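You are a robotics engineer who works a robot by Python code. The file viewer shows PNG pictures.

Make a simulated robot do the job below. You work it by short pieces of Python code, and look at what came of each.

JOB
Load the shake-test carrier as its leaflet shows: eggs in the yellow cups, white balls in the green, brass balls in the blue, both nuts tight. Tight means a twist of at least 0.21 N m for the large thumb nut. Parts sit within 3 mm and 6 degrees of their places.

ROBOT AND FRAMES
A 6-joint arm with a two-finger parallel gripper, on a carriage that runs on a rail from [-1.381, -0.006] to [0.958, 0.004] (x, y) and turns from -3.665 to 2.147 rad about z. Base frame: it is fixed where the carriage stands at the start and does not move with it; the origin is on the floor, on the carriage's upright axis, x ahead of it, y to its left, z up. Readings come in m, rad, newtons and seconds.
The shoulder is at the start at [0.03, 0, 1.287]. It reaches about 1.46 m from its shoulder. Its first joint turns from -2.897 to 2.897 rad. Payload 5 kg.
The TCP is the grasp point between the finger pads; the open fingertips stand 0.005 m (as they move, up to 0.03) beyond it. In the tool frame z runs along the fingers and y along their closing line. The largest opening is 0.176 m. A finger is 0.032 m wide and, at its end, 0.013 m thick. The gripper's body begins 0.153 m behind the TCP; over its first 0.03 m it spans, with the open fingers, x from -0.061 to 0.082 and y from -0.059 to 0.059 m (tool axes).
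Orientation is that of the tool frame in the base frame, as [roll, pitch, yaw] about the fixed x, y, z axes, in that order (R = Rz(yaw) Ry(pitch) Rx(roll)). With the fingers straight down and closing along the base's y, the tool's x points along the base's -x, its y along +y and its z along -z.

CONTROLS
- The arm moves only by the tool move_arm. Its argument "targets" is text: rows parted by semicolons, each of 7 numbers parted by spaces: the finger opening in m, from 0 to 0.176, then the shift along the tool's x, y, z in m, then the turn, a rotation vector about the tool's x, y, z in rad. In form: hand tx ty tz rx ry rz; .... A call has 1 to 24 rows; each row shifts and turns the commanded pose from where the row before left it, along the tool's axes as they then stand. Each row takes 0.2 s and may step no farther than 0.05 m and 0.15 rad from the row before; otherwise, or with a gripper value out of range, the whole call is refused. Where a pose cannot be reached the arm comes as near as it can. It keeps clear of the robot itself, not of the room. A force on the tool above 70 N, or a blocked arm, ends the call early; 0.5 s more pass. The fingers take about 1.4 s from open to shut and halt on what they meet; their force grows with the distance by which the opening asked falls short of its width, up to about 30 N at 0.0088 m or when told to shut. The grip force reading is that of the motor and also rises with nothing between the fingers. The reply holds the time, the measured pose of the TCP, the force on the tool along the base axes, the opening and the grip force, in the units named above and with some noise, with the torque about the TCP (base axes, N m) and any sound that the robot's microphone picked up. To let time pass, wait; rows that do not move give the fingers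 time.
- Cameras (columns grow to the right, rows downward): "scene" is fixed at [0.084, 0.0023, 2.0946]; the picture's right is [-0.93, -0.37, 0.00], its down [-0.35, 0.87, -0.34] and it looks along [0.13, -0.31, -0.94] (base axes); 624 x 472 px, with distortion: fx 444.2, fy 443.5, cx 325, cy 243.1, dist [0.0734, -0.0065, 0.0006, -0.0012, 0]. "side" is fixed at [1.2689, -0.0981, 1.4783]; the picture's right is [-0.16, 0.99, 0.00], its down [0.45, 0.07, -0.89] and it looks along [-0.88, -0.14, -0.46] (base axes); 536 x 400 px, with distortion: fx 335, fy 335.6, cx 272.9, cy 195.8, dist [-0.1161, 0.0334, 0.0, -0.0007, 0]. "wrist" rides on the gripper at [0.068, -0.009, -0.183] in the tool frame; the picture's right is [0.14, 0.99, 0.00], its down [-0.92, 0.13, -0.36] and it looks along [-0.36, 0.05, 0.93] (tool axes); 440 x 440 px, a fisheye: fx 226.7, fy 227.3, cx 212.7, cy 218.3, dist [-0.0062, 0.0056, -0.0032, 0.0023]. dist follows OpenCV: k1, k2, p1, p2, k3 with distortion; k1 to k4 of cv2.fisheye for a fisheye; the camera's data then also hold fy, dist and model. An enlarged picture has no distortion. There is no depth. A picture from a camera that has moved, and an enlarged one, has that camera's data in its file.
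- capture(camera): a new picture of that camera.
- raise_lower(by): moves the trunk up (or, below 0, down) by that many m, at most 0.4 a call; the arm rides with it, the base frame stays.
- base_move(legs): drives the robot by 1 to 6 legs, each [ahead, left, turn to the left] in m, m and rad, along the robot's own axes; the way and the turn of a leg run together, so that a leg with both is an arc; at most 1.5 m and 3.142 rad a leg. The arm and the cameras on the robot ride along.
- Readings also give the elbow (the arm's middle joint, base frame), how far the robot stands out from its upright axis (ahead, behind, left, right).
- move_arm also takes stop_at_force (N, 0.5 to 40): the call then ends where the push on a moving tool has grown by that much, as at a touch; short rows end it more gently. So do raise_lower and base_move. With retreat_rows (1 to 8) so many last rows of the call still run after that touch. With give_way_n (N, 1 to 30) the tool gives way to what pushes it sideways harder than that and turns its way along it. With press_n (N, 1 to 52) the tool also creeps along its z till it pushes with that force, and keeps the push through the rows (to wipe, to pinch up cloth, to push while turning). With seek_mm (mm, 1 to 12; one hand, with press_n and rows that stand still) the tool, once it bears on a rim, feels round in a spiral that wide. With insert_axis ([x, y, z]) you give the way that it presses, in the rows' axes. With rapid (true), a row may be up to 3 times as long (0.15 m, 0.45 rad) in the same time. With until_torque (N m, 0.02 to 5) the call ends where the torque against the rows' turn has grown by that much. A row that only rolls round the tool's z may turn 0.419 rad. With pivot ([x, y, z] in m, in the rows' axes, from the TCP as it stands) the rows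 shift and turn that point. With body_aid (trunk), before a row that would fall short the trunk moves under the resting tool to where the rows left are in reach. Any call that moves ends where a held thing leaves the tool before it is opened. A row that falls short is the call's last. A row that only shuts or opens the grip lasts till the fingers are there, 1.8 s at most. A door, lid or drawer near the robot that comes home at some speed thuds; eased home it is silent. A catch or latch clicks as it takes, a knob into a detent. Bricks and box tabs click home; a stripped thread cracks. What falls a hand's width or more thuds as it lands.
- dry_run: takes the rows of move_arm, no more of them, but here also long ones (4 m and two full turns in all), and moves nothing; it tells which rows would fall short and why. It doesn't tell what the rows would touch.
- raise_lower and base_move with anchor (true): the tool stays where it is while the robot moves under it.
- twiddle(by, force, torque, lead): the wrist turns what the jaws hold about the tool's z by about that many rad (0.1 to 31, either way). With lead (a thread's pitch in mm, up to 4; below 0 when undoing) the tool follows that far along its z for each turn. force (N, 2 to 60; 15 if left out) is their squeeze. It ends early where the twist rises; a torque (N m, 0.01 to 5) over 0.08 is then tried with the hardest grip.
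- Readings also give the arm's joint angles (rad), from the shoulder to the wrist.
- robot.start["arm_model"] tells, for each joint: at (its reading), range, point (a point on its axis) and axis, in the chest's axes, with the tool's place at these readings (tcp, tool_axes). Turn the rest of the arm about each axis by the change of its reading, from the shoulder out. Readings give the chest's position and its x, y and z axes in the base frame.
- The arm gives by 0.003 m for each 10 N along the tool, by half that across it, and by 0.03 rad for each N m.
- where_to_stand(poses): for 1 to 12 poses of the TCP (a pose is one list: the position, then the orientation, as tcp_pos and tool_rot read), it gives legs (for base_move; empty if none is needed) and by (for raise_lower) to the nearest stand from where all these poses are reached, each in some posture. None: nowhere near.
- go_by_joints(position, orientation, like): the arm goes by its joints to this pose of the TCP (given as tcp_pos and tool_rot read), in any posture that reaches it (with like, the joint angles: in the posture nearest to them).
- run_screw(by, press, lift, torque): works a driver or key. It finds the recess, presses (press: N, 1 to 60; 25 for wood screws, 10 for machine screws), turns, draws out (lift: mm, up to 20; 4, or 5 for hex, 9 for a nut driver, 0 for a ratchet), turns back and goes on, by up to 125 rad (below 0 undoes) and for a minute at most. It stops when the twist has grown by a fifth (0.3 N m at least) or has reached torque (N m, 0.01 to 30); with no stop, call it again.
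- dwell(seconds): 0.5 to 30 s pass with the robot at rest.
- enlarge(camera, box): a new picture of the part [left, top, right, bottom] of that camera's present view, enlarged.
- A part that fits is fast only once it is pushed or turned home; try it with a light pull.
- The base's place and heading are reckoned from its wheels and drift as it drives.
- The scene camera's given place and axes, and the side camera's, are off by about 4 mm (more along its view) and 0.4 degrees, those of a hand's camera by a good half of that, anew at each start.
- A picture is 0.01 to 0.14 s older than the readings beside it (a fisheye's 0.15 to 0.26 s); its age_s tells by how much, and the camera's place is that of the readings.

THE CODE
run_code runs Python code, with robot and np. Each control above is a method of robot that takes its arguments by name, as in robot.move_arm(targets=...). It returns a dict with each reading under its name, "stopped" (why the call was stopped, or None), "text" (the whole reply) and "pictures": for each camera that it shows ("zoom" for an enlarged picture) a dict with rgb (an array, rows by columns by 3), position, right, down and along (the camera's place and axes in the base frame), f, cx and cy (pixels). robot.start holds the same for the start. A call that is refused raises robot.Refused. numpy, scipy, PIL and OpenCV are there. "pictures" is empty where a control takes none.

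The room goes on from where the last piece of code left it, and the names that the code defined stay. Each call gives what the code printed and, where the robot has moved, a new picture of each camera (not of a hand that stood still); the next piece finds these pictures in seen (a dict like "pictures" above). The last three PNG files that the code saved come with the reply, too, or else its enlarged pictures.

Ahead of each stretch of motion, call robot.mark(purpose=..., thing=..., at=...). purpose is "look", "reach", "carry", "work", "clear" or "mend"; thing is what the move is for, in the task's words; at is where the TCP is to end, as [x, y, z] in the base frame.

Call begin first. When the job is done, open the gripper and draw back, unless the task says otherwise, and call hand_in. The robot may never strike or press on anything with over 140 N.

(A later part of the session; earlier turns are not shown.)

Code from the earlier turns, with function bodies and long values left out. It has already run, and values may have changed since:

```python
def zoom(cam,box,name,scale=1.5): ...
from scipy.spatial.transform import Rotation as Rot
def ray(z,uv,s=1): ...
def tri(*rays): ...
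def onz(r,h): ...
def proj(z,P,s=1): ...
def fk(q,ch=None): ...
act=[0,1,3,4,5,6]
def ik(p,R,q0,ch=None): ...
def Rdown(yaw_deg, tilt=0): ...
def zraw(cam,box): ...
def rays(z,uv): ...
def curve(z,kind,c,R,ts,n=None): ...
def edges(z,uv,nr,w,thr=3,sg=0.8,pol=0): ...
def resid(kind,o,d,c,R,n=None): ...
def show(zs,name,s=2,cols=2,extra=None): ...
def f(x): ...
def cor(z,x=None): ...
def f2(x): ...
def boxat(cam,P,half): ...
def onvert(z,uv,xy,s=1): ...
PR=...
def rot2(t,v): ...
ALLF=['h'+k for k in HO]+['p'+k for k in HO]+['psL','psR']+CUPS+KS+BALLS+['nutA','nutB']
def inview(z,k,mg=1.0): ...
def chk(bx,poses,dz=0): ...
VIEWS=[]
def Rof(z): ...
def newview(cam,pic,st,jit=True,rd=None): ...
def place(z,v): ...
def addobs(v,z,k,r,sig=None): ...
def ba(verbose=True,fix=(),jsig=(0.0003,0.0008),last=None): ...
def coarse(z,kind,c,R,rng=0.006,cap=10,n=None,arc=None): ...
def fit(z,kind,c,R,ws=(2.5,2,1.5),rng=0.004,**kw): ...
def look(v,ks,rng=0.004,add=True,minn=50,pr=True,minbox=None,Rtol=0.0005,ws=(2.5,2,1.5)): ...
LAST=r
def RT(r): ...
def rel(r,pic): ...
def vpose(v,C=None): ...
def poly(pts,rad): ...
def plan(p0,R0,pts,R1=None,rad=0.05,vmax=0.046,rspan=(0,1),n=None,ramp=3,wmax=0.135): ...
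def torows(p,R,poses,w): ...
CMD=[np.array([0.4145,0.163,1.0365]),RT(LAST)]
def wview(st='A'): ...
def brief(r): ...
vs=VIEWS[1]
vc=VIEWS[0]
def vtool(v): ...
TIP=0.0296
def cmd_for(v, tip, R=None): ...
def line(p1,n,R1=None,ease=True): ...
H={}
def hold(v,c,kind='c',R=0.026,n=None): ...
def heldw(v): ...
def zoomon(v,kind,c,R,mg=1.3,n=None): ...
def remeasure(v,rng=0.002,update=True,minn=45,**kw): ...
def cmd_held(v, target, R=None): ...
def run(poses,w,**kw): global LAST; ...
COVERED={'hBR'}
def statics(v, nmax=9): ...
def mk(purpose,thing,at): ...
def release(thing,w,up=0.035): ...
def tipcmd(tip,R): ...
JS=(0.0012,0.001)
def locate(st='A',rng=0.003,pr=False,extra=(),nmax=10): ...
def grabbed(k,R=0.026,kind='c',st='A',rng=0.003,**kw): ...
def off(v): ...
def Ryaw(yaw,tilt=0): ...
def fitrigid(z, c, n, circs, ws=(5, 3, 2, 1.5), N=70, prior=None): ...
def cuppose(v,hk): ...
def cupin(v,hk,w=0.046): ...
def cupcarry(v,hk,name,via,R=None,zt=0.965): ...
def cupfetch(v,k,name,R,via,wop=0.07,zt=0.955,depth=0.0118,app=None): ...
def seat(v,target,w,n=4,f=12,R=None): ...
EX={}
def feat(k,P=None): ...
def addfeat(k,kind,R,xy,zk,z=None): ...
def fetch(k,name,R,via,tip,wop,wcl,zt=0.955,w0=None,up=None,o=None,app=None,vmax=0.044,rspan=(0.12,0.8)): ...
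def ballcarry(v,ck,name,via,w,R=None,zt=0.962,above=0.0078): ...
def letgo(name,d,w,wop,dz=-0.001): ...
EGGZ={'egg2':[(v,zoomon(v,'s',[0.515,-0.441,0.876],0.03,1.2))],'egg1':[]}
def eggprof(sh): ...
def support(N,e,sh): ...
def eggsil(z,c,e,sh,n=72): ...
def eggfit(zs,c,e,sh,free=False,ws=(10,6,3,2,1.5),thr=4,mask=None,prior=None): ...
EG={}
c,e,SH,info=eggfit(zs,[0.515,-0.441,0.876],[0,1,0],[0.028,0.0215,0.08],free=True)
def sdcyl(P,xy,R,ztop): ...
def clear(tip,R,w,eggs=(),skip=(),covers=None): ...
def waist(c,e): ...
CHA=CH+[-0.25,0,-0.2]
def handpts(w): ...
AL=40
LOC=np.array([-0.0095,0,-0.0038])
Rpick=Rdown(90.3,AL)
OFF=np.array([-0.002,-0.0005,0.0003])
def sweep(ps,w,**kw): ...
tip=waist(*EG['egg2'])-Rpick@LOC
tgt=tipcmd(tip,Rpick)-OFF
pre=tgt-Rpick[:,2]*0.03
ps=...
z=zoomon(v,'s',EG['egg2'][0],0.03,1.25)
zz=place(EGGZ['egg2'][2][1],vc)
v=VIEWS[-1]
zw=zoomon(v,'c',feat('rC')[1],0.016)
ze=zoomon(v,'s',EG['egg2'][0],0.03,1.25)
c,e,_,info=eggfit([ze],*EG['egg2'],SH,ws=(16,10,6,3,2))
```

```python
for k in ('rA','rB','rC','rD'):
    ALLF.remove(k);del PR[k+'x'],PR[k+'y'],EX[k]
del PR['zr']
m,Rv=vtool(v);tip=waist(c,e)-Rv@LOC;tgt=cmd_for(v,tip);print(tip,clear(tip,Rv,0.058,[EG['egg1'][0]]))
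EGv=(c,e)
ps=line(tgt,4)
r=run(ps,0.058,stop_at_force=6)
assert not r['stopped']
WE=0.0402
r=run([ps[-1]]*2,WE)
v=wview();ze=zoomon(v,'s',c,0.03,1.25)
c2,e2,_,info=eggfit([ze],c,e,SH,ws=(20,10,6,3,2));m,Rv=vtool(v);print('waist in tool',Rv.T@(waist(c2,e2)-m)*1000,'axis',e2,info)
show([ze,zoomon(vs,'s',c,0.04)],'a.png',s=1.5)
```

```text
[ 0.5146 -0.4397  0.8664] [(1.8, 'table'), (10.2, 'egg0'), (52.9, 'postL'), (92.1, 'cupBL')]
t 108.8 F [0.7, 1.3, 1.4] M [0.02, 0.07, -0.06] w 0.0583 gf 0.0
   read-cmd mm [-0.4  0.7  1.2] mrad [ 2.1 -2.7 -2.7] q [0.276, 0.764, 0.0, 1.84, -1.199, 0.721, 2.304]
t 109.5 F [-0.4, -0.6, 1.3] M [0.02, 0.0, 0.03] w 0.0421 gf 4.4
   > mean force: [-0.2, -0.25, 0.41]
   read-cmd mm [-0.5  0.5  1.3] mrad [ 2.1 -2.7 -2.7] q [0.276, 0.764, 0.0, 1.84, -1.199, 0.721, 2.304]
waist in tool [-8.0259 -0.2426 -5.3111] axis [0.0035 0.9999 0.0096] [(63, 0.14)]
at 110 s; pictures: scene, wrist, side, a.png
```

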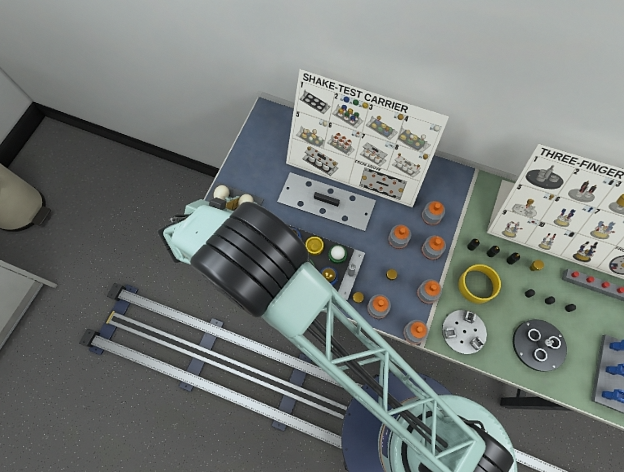

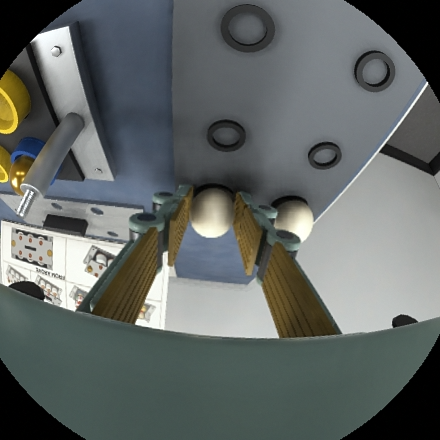

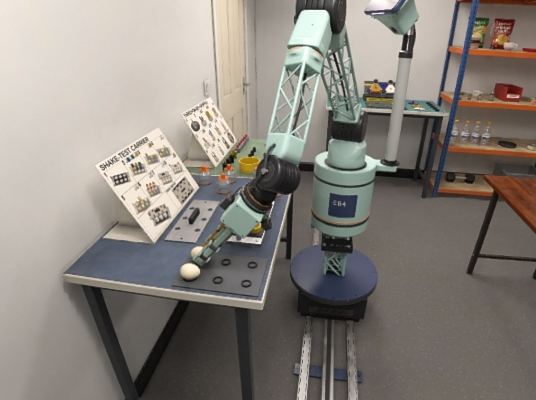

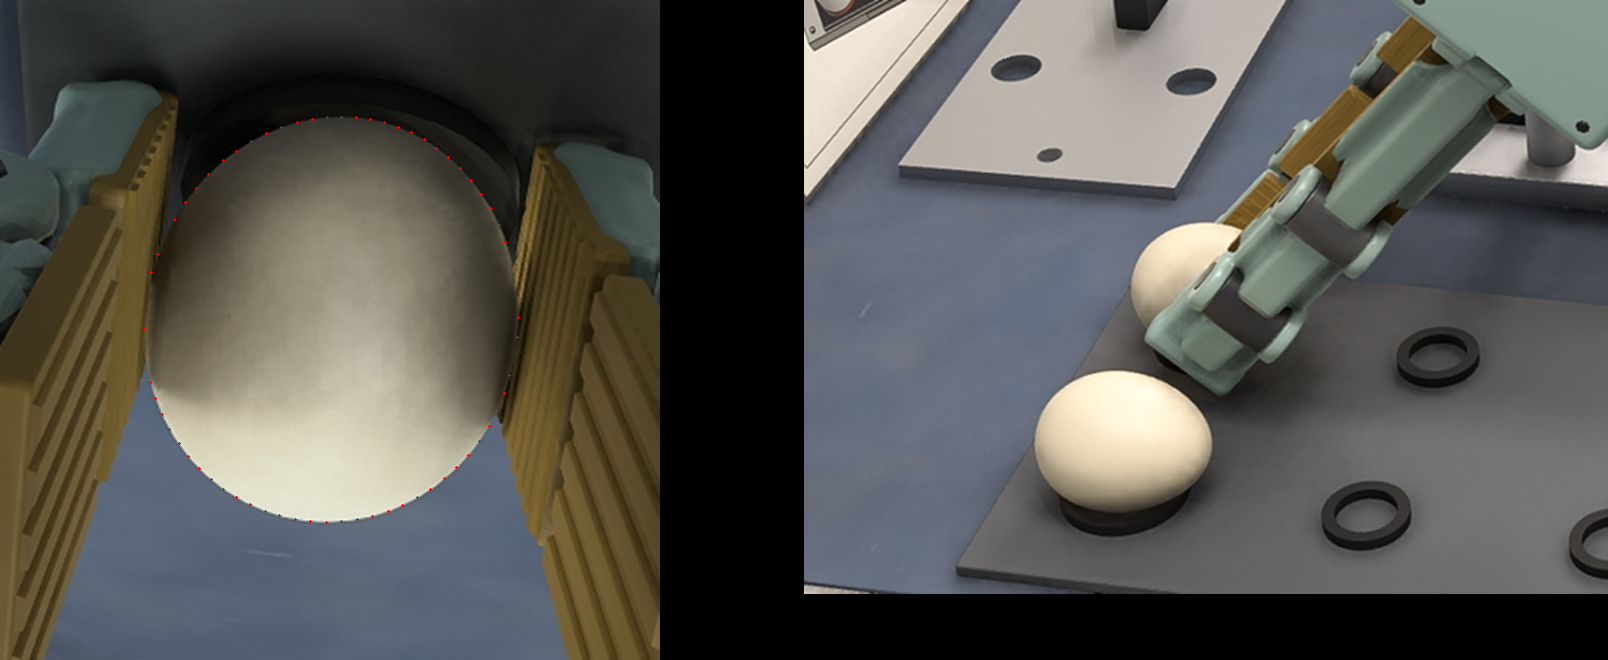

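```python
EH={}
def egghold(v,c,e):
    p,Rc=vpose(v);EH.update(c=Rc.T@(c-p),e=Rc.T@e);m,Rv=vtool(v);EH.update(ct=Rv.T@(c-m),et=Rv.T@e)
def eggpred(v):
    p,Rc=vpose(v);return p+Rc@EH['c'],Rc@EH['e']
def upright(R):
    e=R@EH['et'];ax=np.cross(e,[0,0,1.]);return Rot.from_rotvec(ax/np.linalg.norm(ax)*np.arcsin(np.linalg.norm(ax))).as_matrix()@R
egghold(v,c2,np.array([-0.003,1,0.004])/np.linalg.norm([-0.003,1,0.004]));H.update(tmp=1)
Rp=upright(Rdown(89,AL-90));h=feat('CBM')[1]
tgt=tipcmd(h+[0,0,0.011+0.016]-Rp@EH['ct'],Rp)-OFF
ps=plan(*CMD,[CMD[0]+[0,0,0.075],[0.44,-0.455,0.975],[0.31,-0.44,0.975],np.r_[tgt[:2],tgt[2]+0.035],tgt],Rp,rad=0.035,vmax=0.036,rspan=(0.1,0.88),ramp=4,wmax=0.11)
sweep(ps,0.043,eggs=[EG['egg1'][0]])
print([np.round(p+R[:,2]*TIP+R@EH['ct'],3).tolist() for p,R in ps[::2]],len(ps))
print(robot.dry_run(targets=torows(*CMD,ps[:24],WE))['text'])
```

```text
sweep [(4.9, 'table'), (12.4, 'table'), (21.7, 'egg0'), (25.5, 'egg0'), (33.3, 'egg0'), (45.5, 'egg0'), (59.1, 'egg0'), (70.2, 'postL'), (70.4, 'postL'), (72.5, 'postL'), (75.6, 'ballBL'), (67.0, 'ballBL'), (59.1, 'ballBL'), (52.9, 'ballBL'), (49.9, 'ballBL'), (50.0, 'ballBL'), (51.5, 'ballBL'), (52.8, 'ballBL'), (48.0, 'ballBL'), (43.1, 'ballBL'), (37.8, 'ballBL'), (34.3, 'ballBL'), (30.4, 'ballBL'), (25.1, 'ballBL'), (21.0, 'ballBL'), (17.9, 'cupBM'), (14.6, 'cupBM')]
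q end [0.94 0.82 1.69 0.49 1.41 0.37] max step [0.05 0.03 0.03 0.17 0.08 0.18] min j6 0.67
[[0.516, -0.441, 0.878], [0.516, -0.441, 0.897], [0.515, -0.441, 0.926], [0.499, -0.446, 0.947], [0.472, -0.454, 0.951], [0.444, -0.459, 0.952], [0.414, -0.456, 0.952], [0.385, -0.448, 0.952], [0.355, -0.44, 0.952], [0.326, -0.431, 0.953], [0.299, -0.416, 0.952], [0.279, -0.396, 0.942], [0.272, -0.39, 0.921], [0.272, -0.39, 0.911]] 27
every row is in reach
at 110 s; pictures: scene, wrist, side
```

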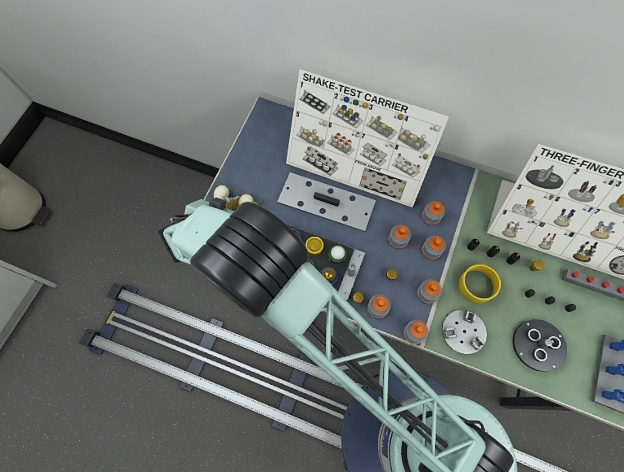

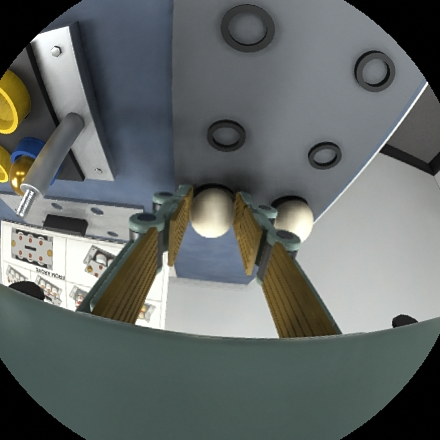

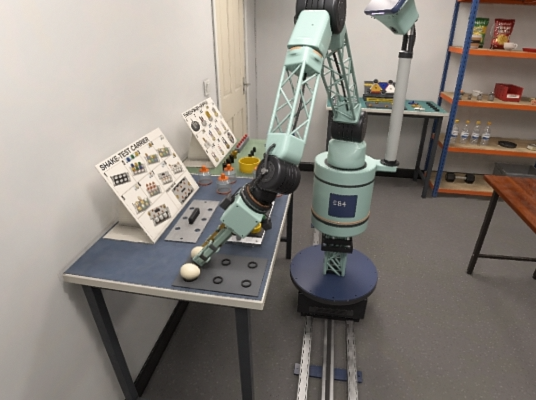

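```python
for hk in ('BL','FR','FM','BR'): addfeat('b'+hk,'s',0.0199,feat('C'+hk)[1],'zb',PR['zcc']+0.0065)
ps=plan(*CMD,[CMD[0]+[0,0,0.075],[0.44,-0.455,0.975],[0.31,-0.44,0.975],np.r_[tgt[:2],tgt[2]+0.035],tgt],Rp,rad=0.035,vmax=0.036,rspan=(0.08,0.92),ramp=4,wmax=0.135)
print(len(ps))
mk('carry','egg',tgt-[0,0,0.015])
r=run(ps+[ps[-1]]*(24-len(ps) if len(ps)>=22 and len(ps)<24 else 2),WE);COVERED.add('CBM')
v=locate(pr=True)
c,e=eggpred(v);ze=zoomon(v,'s',c,0.03,1.25);zs_=zoomon(vs,'s',c,0.035);zc_=zoomon(vc,'s',c,0.035)
c2,e2,_,info=eggfit([ze],c,e,SH,ws=(12,6,3,2));print('shift',(c2-c)*1000,'axis',e,e2,info,'egg-rim',(c2-feat('CBM')[1])*1000)
show([ze,zs_,zc_],'a.png',s=1.0,cols=3)
```

```text
21
t 114.2 F [-0.1, -0.1, -1.6] M [0.01, -0.01, -0.03] w 0.0421 gf 4.7
   > mean force: [-0.01, -0.28, -0.65]
   read-cmd mm [ 0.5 -0.4  1.1] mrad [ 3.8 -2.9  1.4] q [0.934, 0.822, 0.0, 1.693, 0.492, 1.41, 0.365]
wrist bFM [-0.33 -1.43] R 19.84 81 0.2 
wrist bBR [ 0.66 -1.32] R 19.84 48 0.24 BAD
wrist CFL [ 0.18 -1.59] R 25.89 90 0.1 
wrist bFR [ 0.82 -1.76] R 19.85 77 0.31 
wrist nutB [ 1.1  -1.81] R 14.27 65 0.42 
wrist nutA [ 0.95 -1.05] R 13.97 84 0.26 BAD
wrist k5 [ 1.51 -1.83] R 20.86 83 0.11 
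view 42 ['bFM', 'CFL', 'bFR', 'nutB', 'k5'] maxres 0.3 vis-cmd [-1.19 -2.1   0.11] rot [ 4.5 -3.3  1.2] jit [-0.4  0.5  0.5  0.2  0.2 -0. ]
shift [ 0.0999 -0.3804  0.3898] axis [-0.0032 -0.0046  1.    ] [ 0.0067 -0.0097  0.9999] [(63, 0.34)] egg-rim [ 0.9141 -2.0065 27.7049]
at 114 s; pictures: scene, wrist, side, a.png
```

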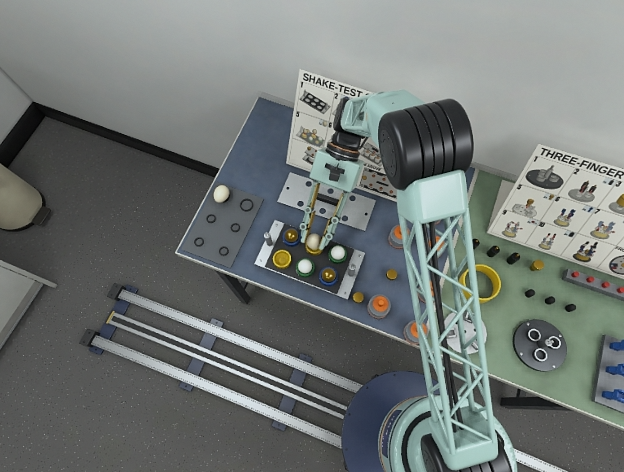

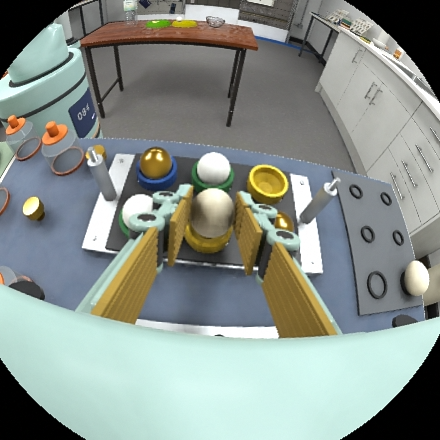

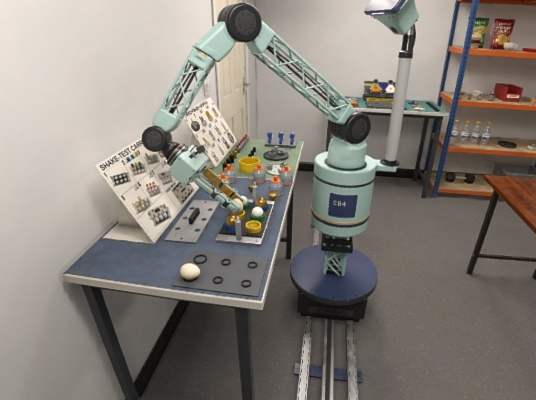

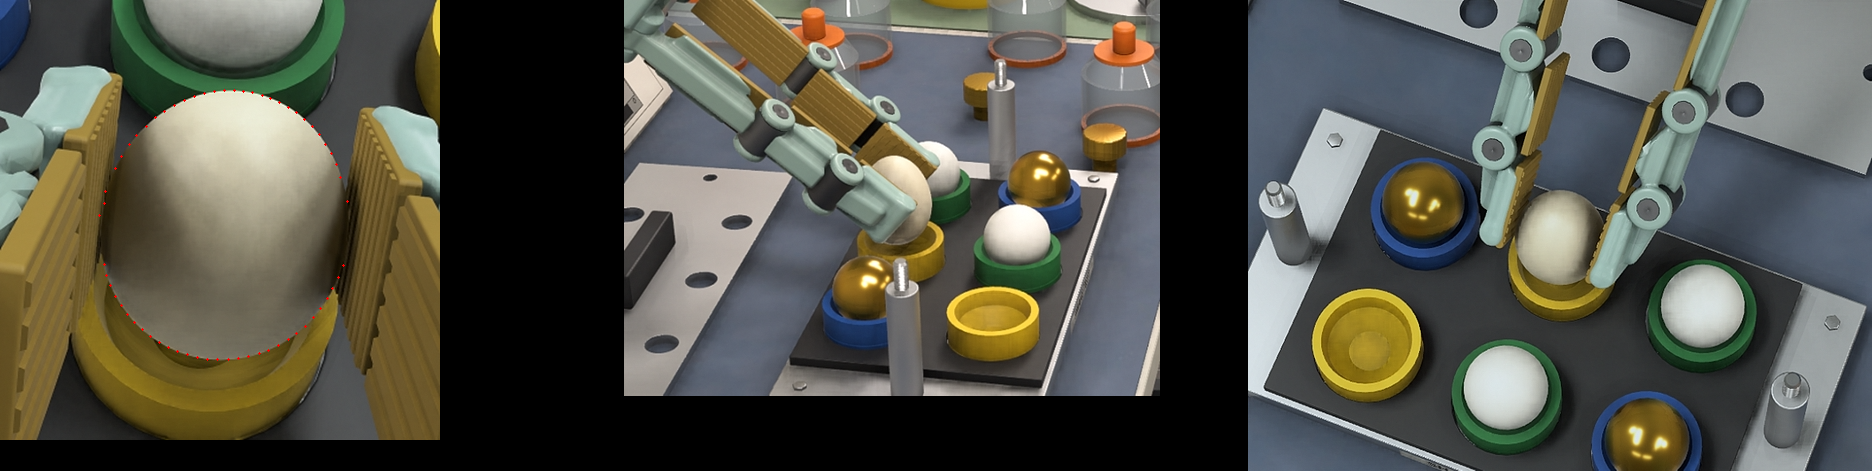

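```python
look(vc,['bBL','bFR','bFM','bBR','CFL'],rng=0.002);look(vs,['bFR','bFM','CFL'],rng=0.002);ba(jsig=JS,last=1)
ze=place(ze,v);zs_=place(zs_,vs);zc_=place(zc_,vc)
c2,e2,_,info=eggfit([ze,zs_,zc_],c2,e2,SH,ws=(3,2,1.5));print('axis',e2,info,'egg-rim',(c2-feat('CBM')[1])*1000)
for z in (zc_,zs_,zoomon(v,'c',feat('CBM')[1],0.026)):
    r1=fit(z,*feat('CBM'),rng=0.001,freeR=False);print(z['cam'],(r1['c']-feat('CBM')[1])*1000,r1['n'])
egghold(v,c2,e2);print(EH)
m,Rv=vtool(v);tip=m+(feat('CBM')[1]+[0,0,0.011]-c2);print(clear(tip,Rv,0.0425))
show([ze,zs_,zc_],'a.png',s=1.0,cols=3)
```

```text
scene bBL [-0.44  1.57] R 20.9 69 0.38 BAD
scene bFR [-0.12  0.33] R 19.82 86 0.22 
scene bFM [ 0.05 -0.04] R 19.86 90 0.11 
scene bBR [ 0.06 -0.03] R 19.88 90 0.13 
scene CFL [ 0.05 -0.11] R 26.0 90 0.13 
side bFR [-0.88  0.48] R 19.34 64 0.4 BAD
side bFM [-0.32  0.17] R 19.75 78 0.29 
side CFL [0.16 0.13] R 26.07 90 0.08 
rms 0.43 outliers []
{'cx': (0.2702, 0.0004), 'cy': (-0.3546, 0.0004), 'cth': (0.0059, 0.001), 'zh': (0.8679, 0.0009), 'zcup': (0.872, 0.0009)}
scene [ 0.3429 -3.8542 -4.0838  2.6875  3.4853  4.0183] sd [1.37 1.24 1.   0.86 1.02 0.86]
side [-0.6209 -0.2009  2.5694  0.3866 -2.1607 -2.5328] sd [1.05 1.01 0.71 0.48 0.89 0.61]
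wrist [ 0.5928  0.7386  1.5663  2.9255 -2.3714  0.9118] sd [0.39 0.51 0.86 0.5  0.48 0.82]
st0 [ 0.6222  0.7636  0.3464 -0.0221] sd [1.58 1.65 1.75 0.3 ]
j42 [-0.4773  0.4612  0.5505  0.1269  0.1697 -0.1631] sd [0.38 0.76 0.53 0.98 0.82 0.77]
axis [0.0069 0.0066 1.    ] [(65, 0.31), (52, 0.47), (50, 0.33)] egg-rim [ 0.9275 -1.6122 27.0715]
scene [ 0.0273 -0.1527  0.    ] 58
side [-0.3596  0.0469  0.    ] 64
wrist [-0.0936  0.1107  0.    ] 47
{'c': array([-0.0003, -0.005 ,  0.2153]), 'e': array([ 0.1147, -0.4859, -0.8664]), 'ct': array([-0.006 , -0.0001, -0.007 ]), 'et': array([ 0.7742,  0.0108, -0.6329])}
[(-1.2, 'cupBM'), (11.1, 'cupBR'), (11.4, 'cupBL'), (14.1, 'ballBR')]
at 114 s; pictures: a.png
```

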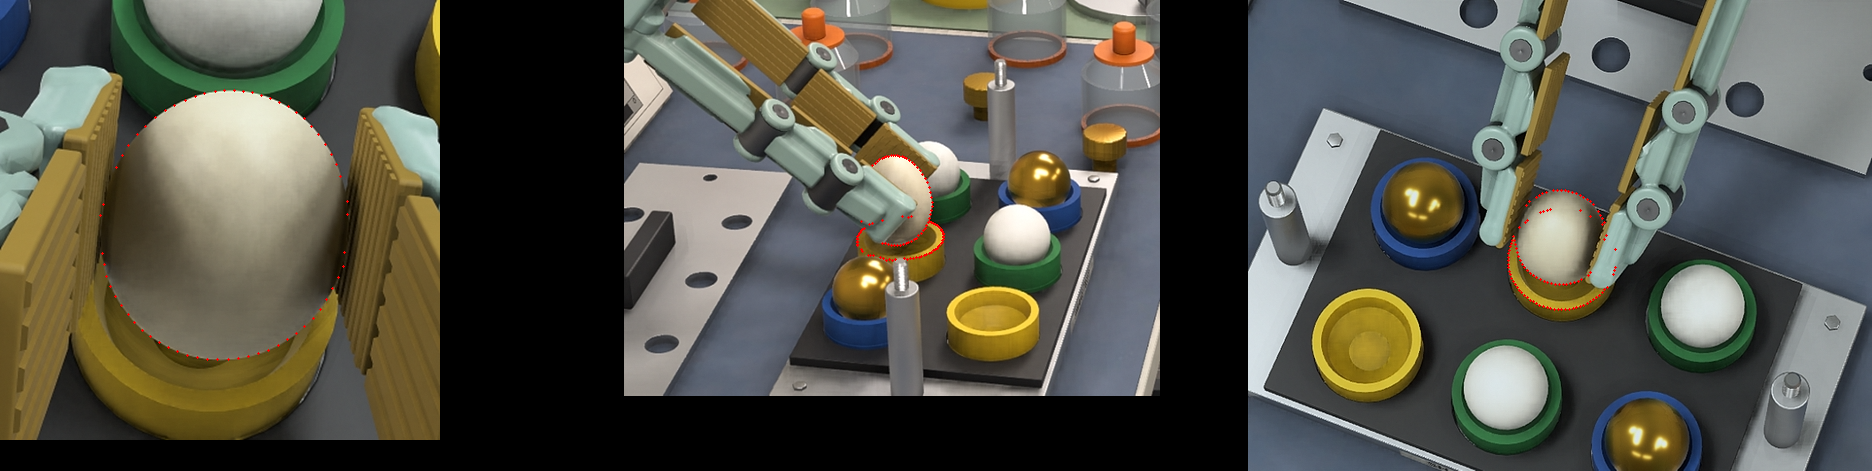

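```python
def eggdown(v,c2,ck,above=0.0122):
    d=feat(ck)[1]+[0,0,above]-c2;c0=CMD[0].copy()
    ps=[(c0+d*[min(1,u*3),min(1,u*3),u],CMD[1]) for u in (0.2,0.45,0.68,0.85,0.95,1,1,1)]
    r=run(ps,WE,stop_at_force=3)
    v=locate();c,e=eggpred(v);zs=[zoomon(v,'s',c,0.03,1.25),zoomon(vs,'s',c,0.035),zoomon(vc,'s',c,0.035)]
    c2,e2,_,info=eggfit(zs,c,e,SH,ws=(4,3,2,1.5));print('axis',e2,info,'egg-rim',(c2-feat(ck)[1])*1000)
    show(zs,'a.png',s=1.0,cols=3);return v,c2,e2
v,c2,e2=eggdown(v,c2,'CBM')
```

```text
t 116.2 F [0.2, 0.0, 0.5] M [0.03, 0.02, -0.01] w 0.0421 gf 4.9
   > stopped in row 7: the force on the tool changed by as much as was asked; the commanded pose now lies on the row's line, as far along as the tool got
   read-cmd mm [1.3 0.  0.9] mrad [ 2.8 -1.6  2.9] q [0.934, 0.836, 0.0, 1.702, 0.494, 1.391, 0.356]
view 43 ['bFM', 'CFL', 'bFR', 'nutB'] maxres 0.2 vis-cmd [-1.58 -1.88  1.01] rot [ 1.8 -2.3  0.4] jit [-1.   0.1  0.3  0.1  0.2  0.3]
axis [0.0074 0.0021 1.    ] [(67, 0.25), (43, 0.42), (53, 0.32)] egg-rim [-0.416   0.136  13.3118]
at 116 s; pictures: scene, wrist, side, a.png
```

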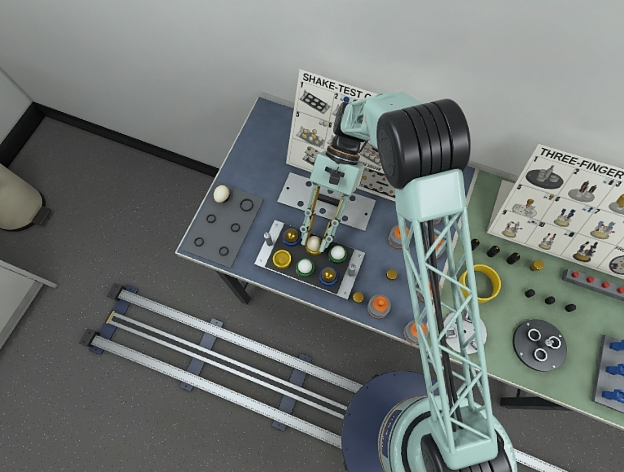

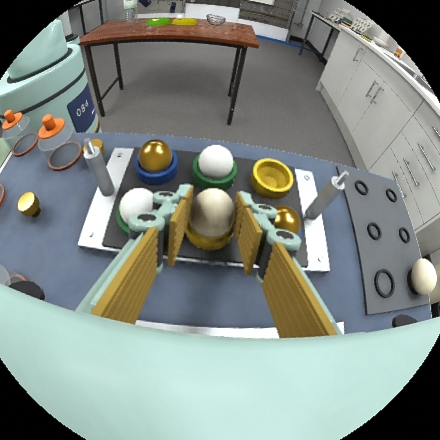

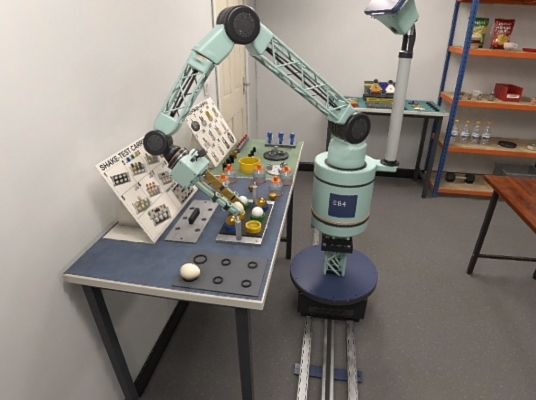

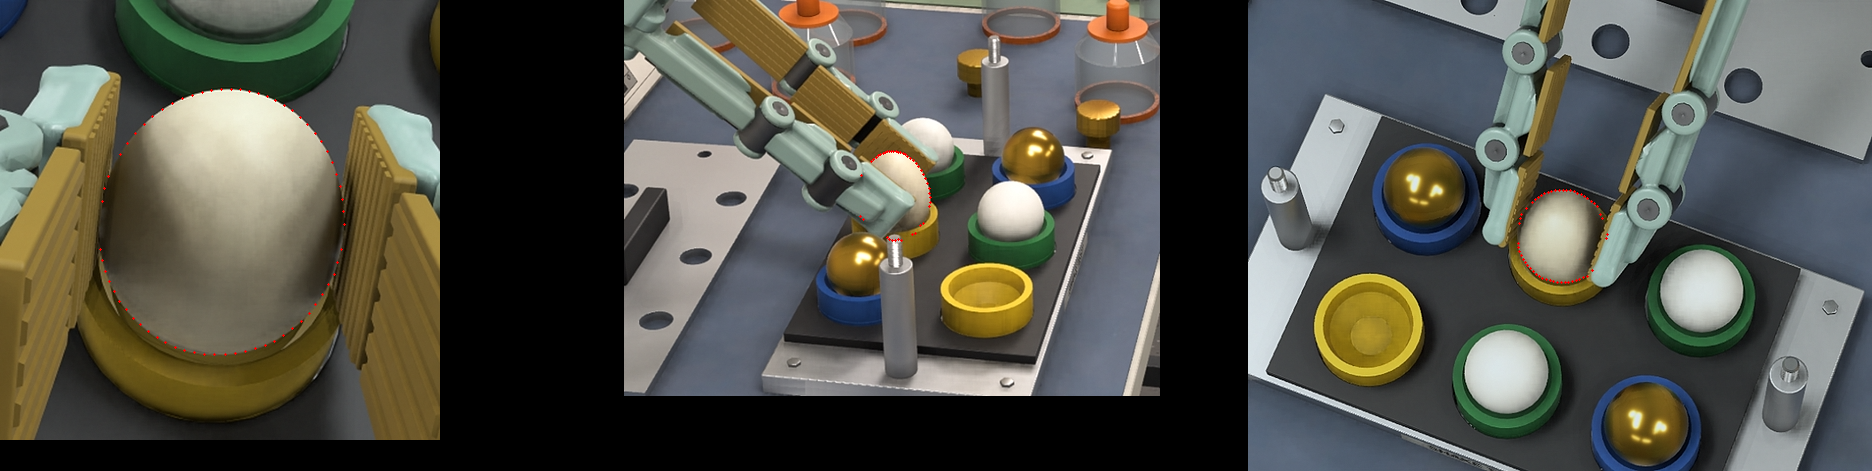

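```python
mk('clear','egg',CMD[0]+[0,0,0.05])
r=run([(CMD[0].copy(),CMD[1].copy())]*2,0.05);H.clear()
v=locate();zs=[zoomon(v,'s',c2,0.03,1.25),zoomon(vs,'s',c2,0.035),zoomon(vc,'s',c2,0.035)]
c3,e3,_,info=eggfit(zs,c2-[0,0,0.002],e2,SH,ws=(8,5,3,2,1.5));print('axis',e3,np.degrees(np.arccos(e3[2])),info,'egg-rim',(c3-feat('CBM')[1])*1000)
show(zs,'a.png',s=1.0,cols=3)
```

```text
t 116.9 F [0.7, -0.7, -0.6] M [-0.01, 0.02, 0.03] w 0.0496 gf 0.1
   > mean force: [-0.2, 0.02, -0.08]
   read-cmd mm [1.3 0.  0.9] mrad [ 2.8 -1.6  2.9] q [0.934, 0.834, 0.0, 1.702, 0.494, 1.391, 0.356]
view 44 ['bFM', 'CFL', 'bFR', 'nutB'] maxres 0.4 vis-cmd [-1.51 -1.88  0.96] rot [ 1.8 -2.3  0.5] jit [-0.9  0.   0.3  0.1  0.2  0.4]
axis [ 0.0324 -0.1145  0.9929] 6.836034586120844 [(69, 0.36), (44, 0.36), (68, 0.25)] egg-rim [ 0.4291 -1.9666 11.0514]
at 117 s; pictures: scene, wrist, side, a.png
```

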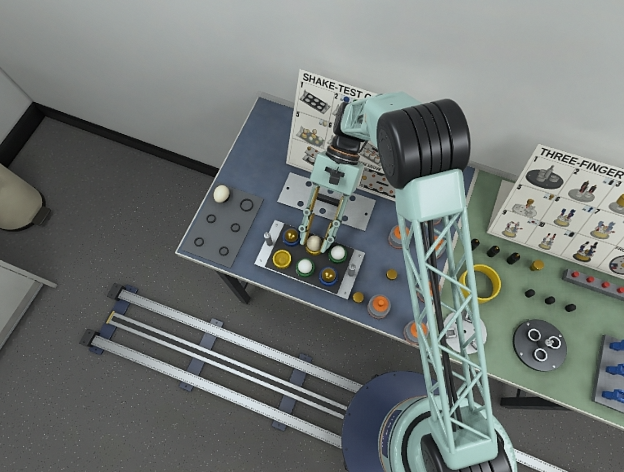

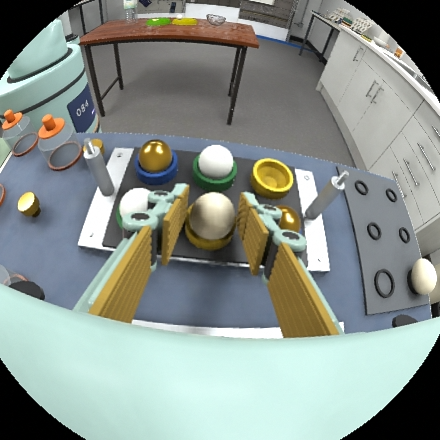

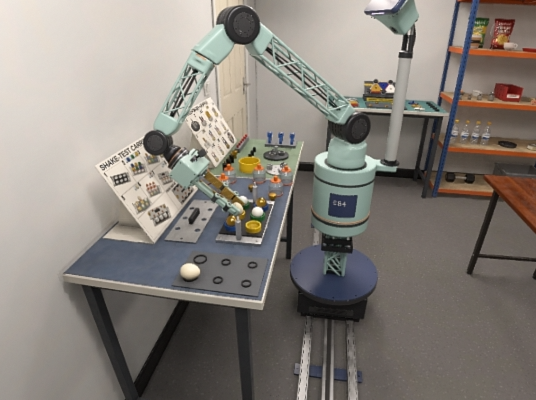

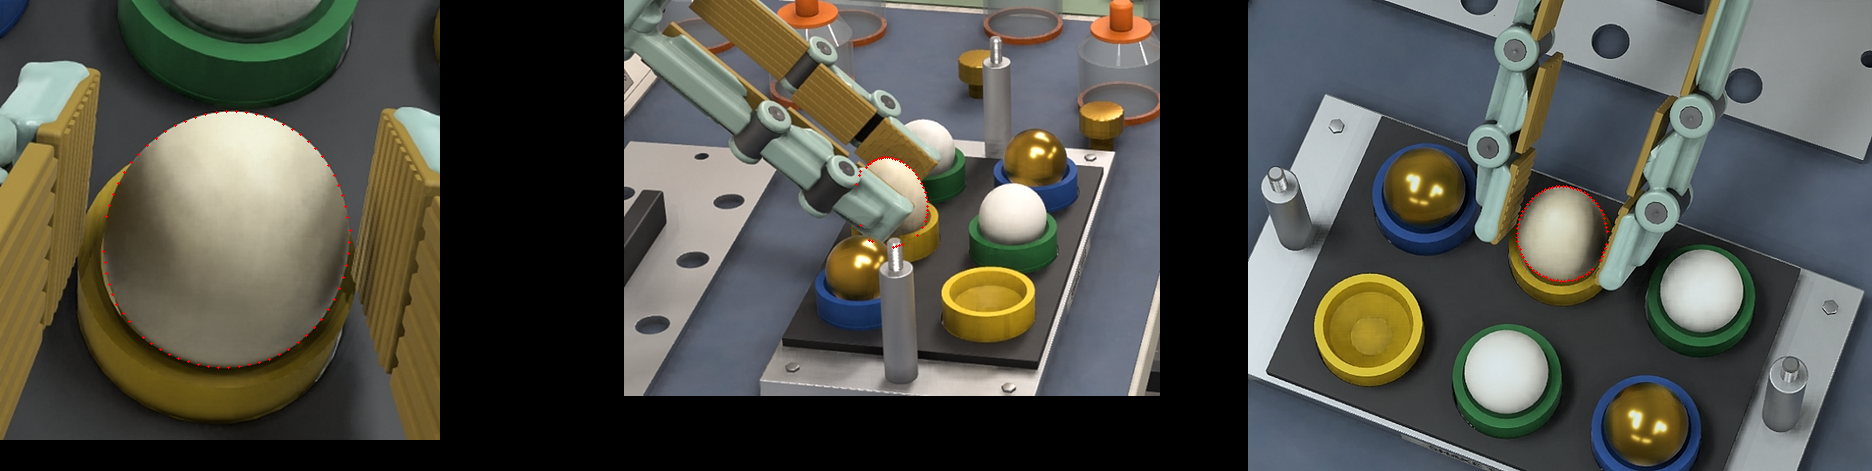

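```python
def egglook(v,c,e,ck,ws=(8,5,3,2,1.5),cams=None):
    zs=[zoomon(vv,'s',c,0.03 if vv['cam']=='wrist' else 0.035,1.25) for vv in (cams or (v,vs,vc))]
    c3,e3,_,info=eggfit(zs,c,e,SH,ws=ws);print('axis',e3,'tilt',round(np.degrees(np.arccos(e3[2])),2),info,'egg-rim',np.round((c3-feat(ck)[1])*1000,2))
    egglook.zs=zs;return c3,e3
c3,e3=egglook(v,c3,e3,'CBM')
for z in egglook.zs:
    c4,e4,_,info=eggfit([z],c3,e3,SH,ws=(3,2,1.5));print(z['cam'],z['age_s'],e4,(c4-c3)*1000,info)
for z in egglook.zs:
    r1=fit(z,*feat('CBM'),rng=0.001,freeR=False);print(z['cam'],(r1['c']-feat('CBM')[1])*1000,r1['n'])
show([egglook.zs[0],zoomon(vs,'s',c3,0.02)],'a.png',s=1.8)
```

```text
axis [ 0.0372 -0.1184  0.9923] tilt 7.13 [(66, 0.38), (44, 0.38), (67, 0.32)] egg-rim [ 0.37 -1.96 11.09]
wrist 0.213 [ 0.0262 -0.1327  0.9908] [-0.0016  0.0078  0.1033] [(67, 0.33)]
side 0.078 [ 0.058  -0.1101  0.9922] [1.1258 0.2884 0.5332] [(44, 0.29)]
scene 0.071 [ 0.0348 -0.0794  0.9962] [-0.4294  0.9248  3.0819] [(67, 0.2)]
wrist [-0.1483  0.1914  0.    ] 42
side [-0.0916  0.1171  0.    ] 49
scene [ 0.0136 -0.142   0.    ] 52
at 117 s; pictures: a.png
```

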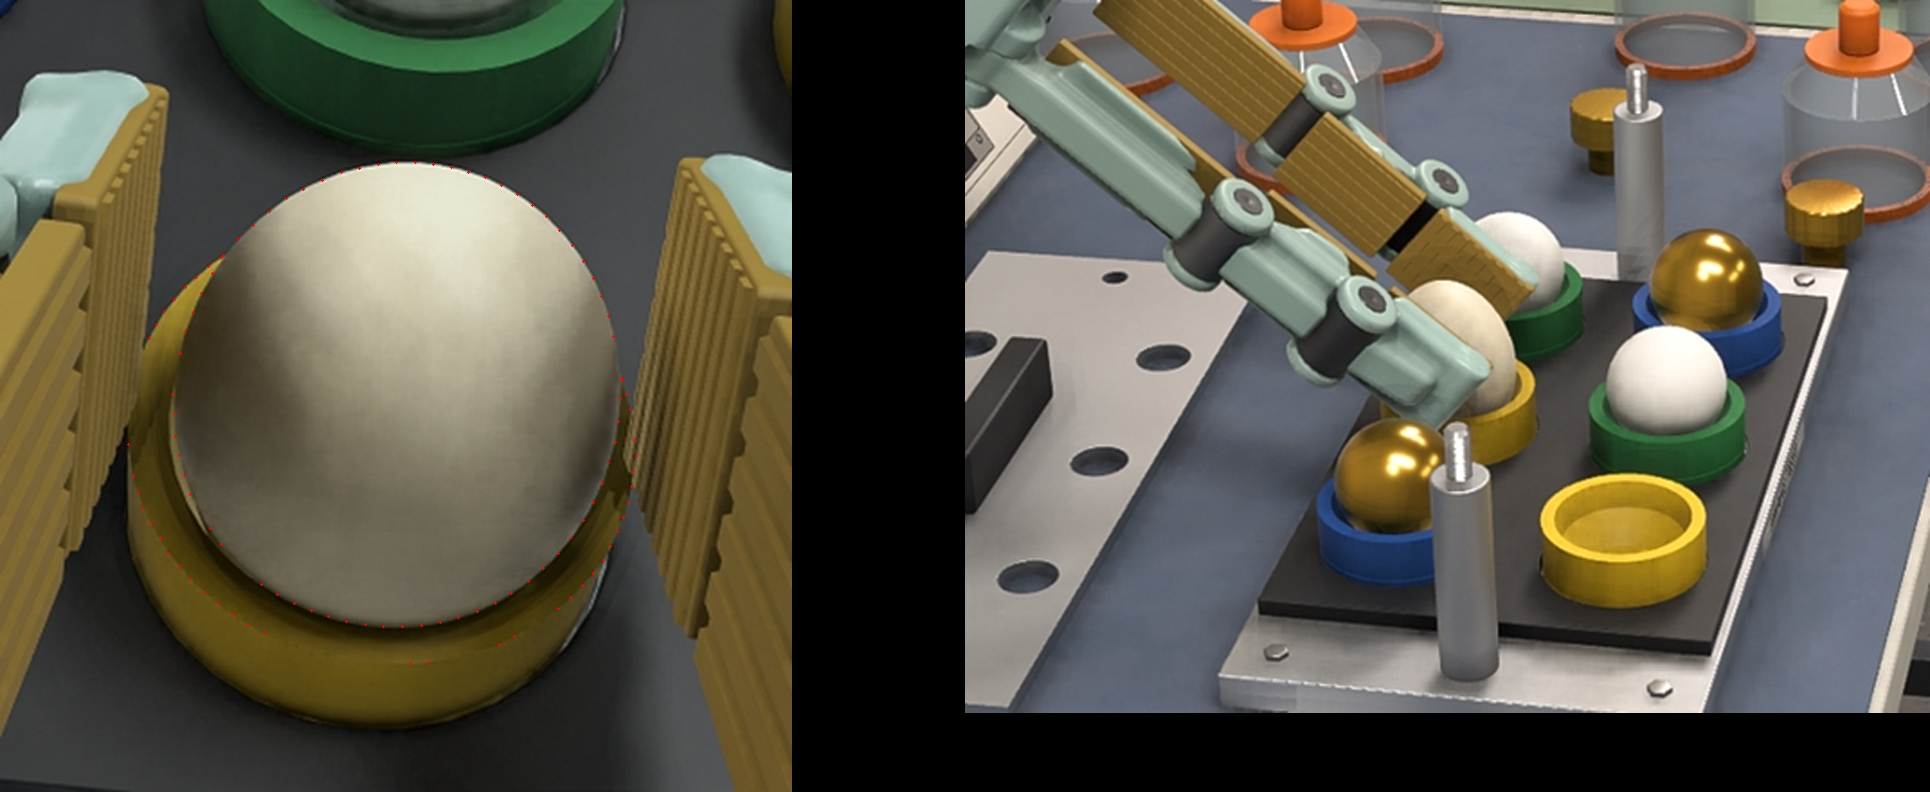

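```python
WE=0.0392
p=CMD[0]+[0.0004,0,0.0005];mk('mend','egg',p)
r=run([(p,CMD[1])]*3,[0.05,WE,WE]);H.update(tmp=1)
v=locate();c3,e3=egglook(v,c3,e3,'CBM');egghold(v,c3,e3);m,Rv=vtool(v);print('waist',Rv.T@(waist(c3,e3)-m)*1000)
show(egglook.zs,'a.png',s=1.0,cols=3)
```

```text
t 118.0 F [0.0, 0.5, 0.7] M [0.01, 0.04, 0.04] w 0.0418 gf 5.9
   > mean force: [-0.33, 0.5, 1.14]
   read-cmd mm [0.9 0.  0.6] mrad [ 2.8 -1.6  2.9] q [0.934, 0.834, 0.0, 1.702, 0.494, 1.391, 0.356]
view 45 ['bFM', 'CFL', 'bFR', 'nutB'] maxres 0.3 vis-cmd [-1.98 -1.8   0.64] rot [ 2.2 -2.3  0.2] jit [-0.9 -0.   0.3  0.   0.2  0.2]
axis [ 0.0121 -0.1269  0.9918] tilt 7.32 [(62, 0.37), (44, 0.55), (52, 0.38)] egg-rim [-0.47 -2.22 11.1 ]
waist [-11.3207  -0.1559  -5.2335]
at 118 s; pictures: scene, wrist, side, a.png
```

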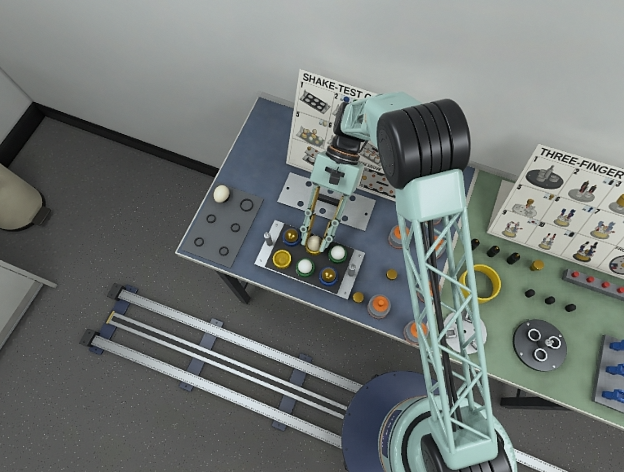

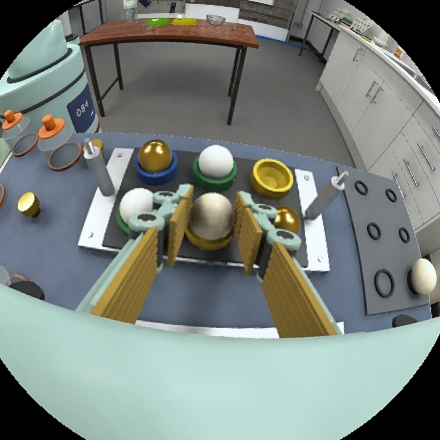

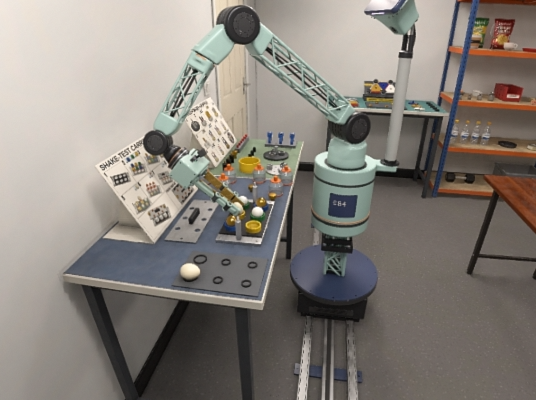

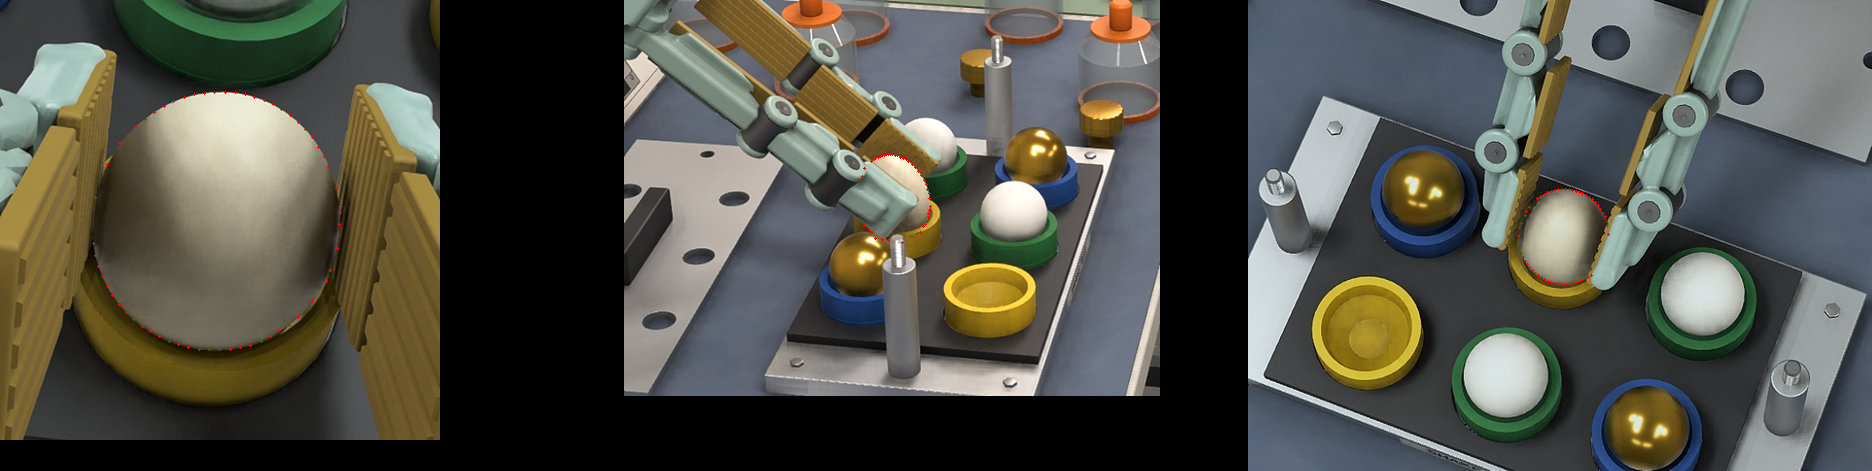

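```python
def eggmove(v,c,e,ctgt,etgt,us,lift=0,f=4):
    etgt=np.array(etgt)/np.linalg.norm(etgt);ax=np.cross(e,etgt);rv=ax/max(np.linalg.norm(ax),1e-9)*np.arcsin(np.linalg.norm(ax))
    m,Rv=vtool(v);o=off(v);tcp=CMD[0]+o;ps=[]
    for u in us:
        Ru=Rot.from_rotvec(rv*u).as_matrix();cu=c+(ctgt-c)*u;cu[2]=c[2]+(ctgt[2]-c[2])*(min(1,u*3) if lift else u)
        ps.append((cu+Ru@(tcp-c)-o,Ru@CMD[1]))
    return run(ps,WE,stop_at_force=f)
h=feat('CBM')[1];EL=[0,-0.02,1]
r=eggmove(v,c3,e3,h+[0,-0.0006,0.0127],EL,(0.15,0.45,0.8,1,1,1),lift=1)
v=locate();c3,e3=egglook(v,*eggpred(v),'CBM',ws=(5,3,2,1.5))
show(egglook.zs,'a.png',s=1.0,cols=3)
```

```text
t 119.6 F [0.6, -0.7, -1.0] M [0.08, -0.01, 0.01] w 0.0418 gf 5.6
   > mean force: [0.46, 0.41, -0.19]
   read-cmd mm [ 1.1 -1.   2.1] mrad [-1.  -4.4 -1.4] q [0.915, 0.775, 0.0, 1.761, 0.478, 1.278, 0.363]
view 46 ['bFM', 'bBR', 'CFL', 'bFR', 'nutB', 'k5'] maxres 0.5 vis-cmd [-1.15 -1.15  1.45] rot [-1.5 -3.5 -0.8] jit [-0.4  0.2 -0.3  0.1  0.4 -0.2]
axis [ 0.0009 -0.0055  1.    ] tilt 0.32 [(63, 0.23), (46, 0.39), (55, 0.4)] egg-rim [ 0.74 -0.08 13.66]
at 120 s; pictures: scene, wrist, side, a.png
```

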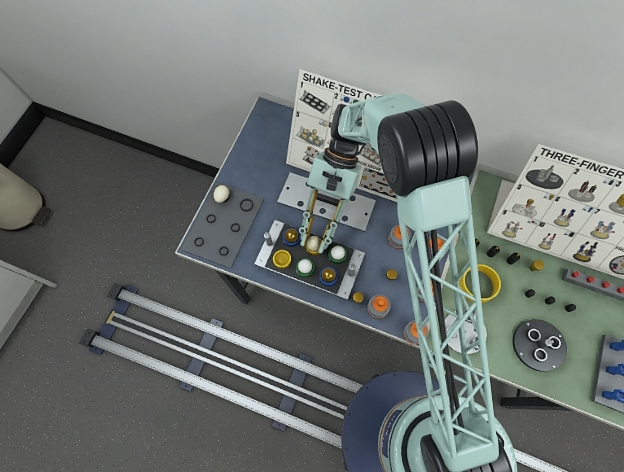

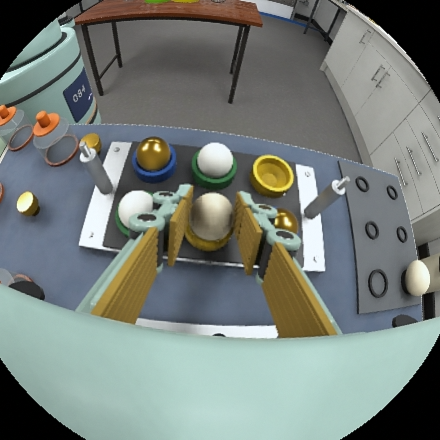

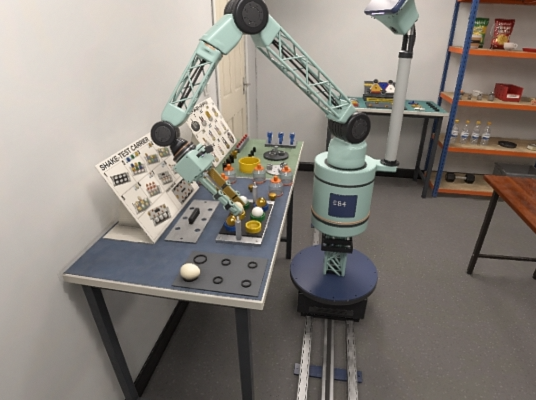

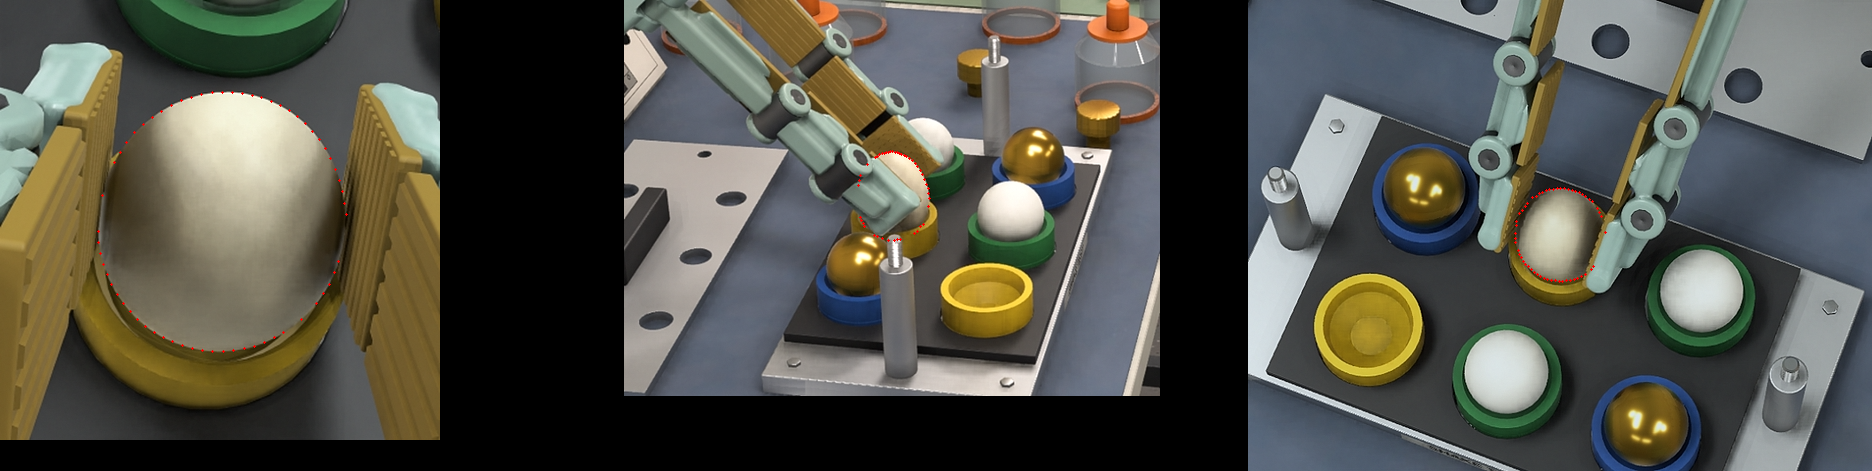

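```python
r=eggmove(v,c3,e3,h+[0,-0.0009,0.0109],EL,(0.4,0.75,1,1,1),f=3)
v=locate();c3,e3=egglook(v,*eggpred(v),'CBM',ws=(5,3,2,1.5))
show(egglook.zs,'a.png',s=1.0,cols=3)
```

```text
t 120.8 F [0.1, 0.8, 0.4] M [0.03, 0.01, -0.01] w 0.0418 gf 5.8
   > stopped in row 4: the force on the tool changed by as much as was asked; the commanded pose now lies on the row's line, as far along as the tool got
   read-cmd mm [ 0.1 -0.3  1.7] mrad [ 4.5 -1.3  0.7] q [0.92, 0.787, 0.0, 1.752, 0.482, 1.297, 0.356]
view 47 ['bFM', 'bFR', 'CFL', 'nutB', 'k5'] maxres 0.7 vis-cmd [-1.38 -1.78  1.97] rot [ 5.2 -2.4 -0.9] jit [-0.1  0.1 -0.1 -0.  -0.2 -0.3]
axis [ 0.0048 -0.0246  0.9997] tilt 1.44 [(64, 0.42), (40, 0.4), (52, 0.35)] egg-rim [-0.26 -1.48 11.28]
at 121 s; pictures: scene, wrist, side, a.png
```

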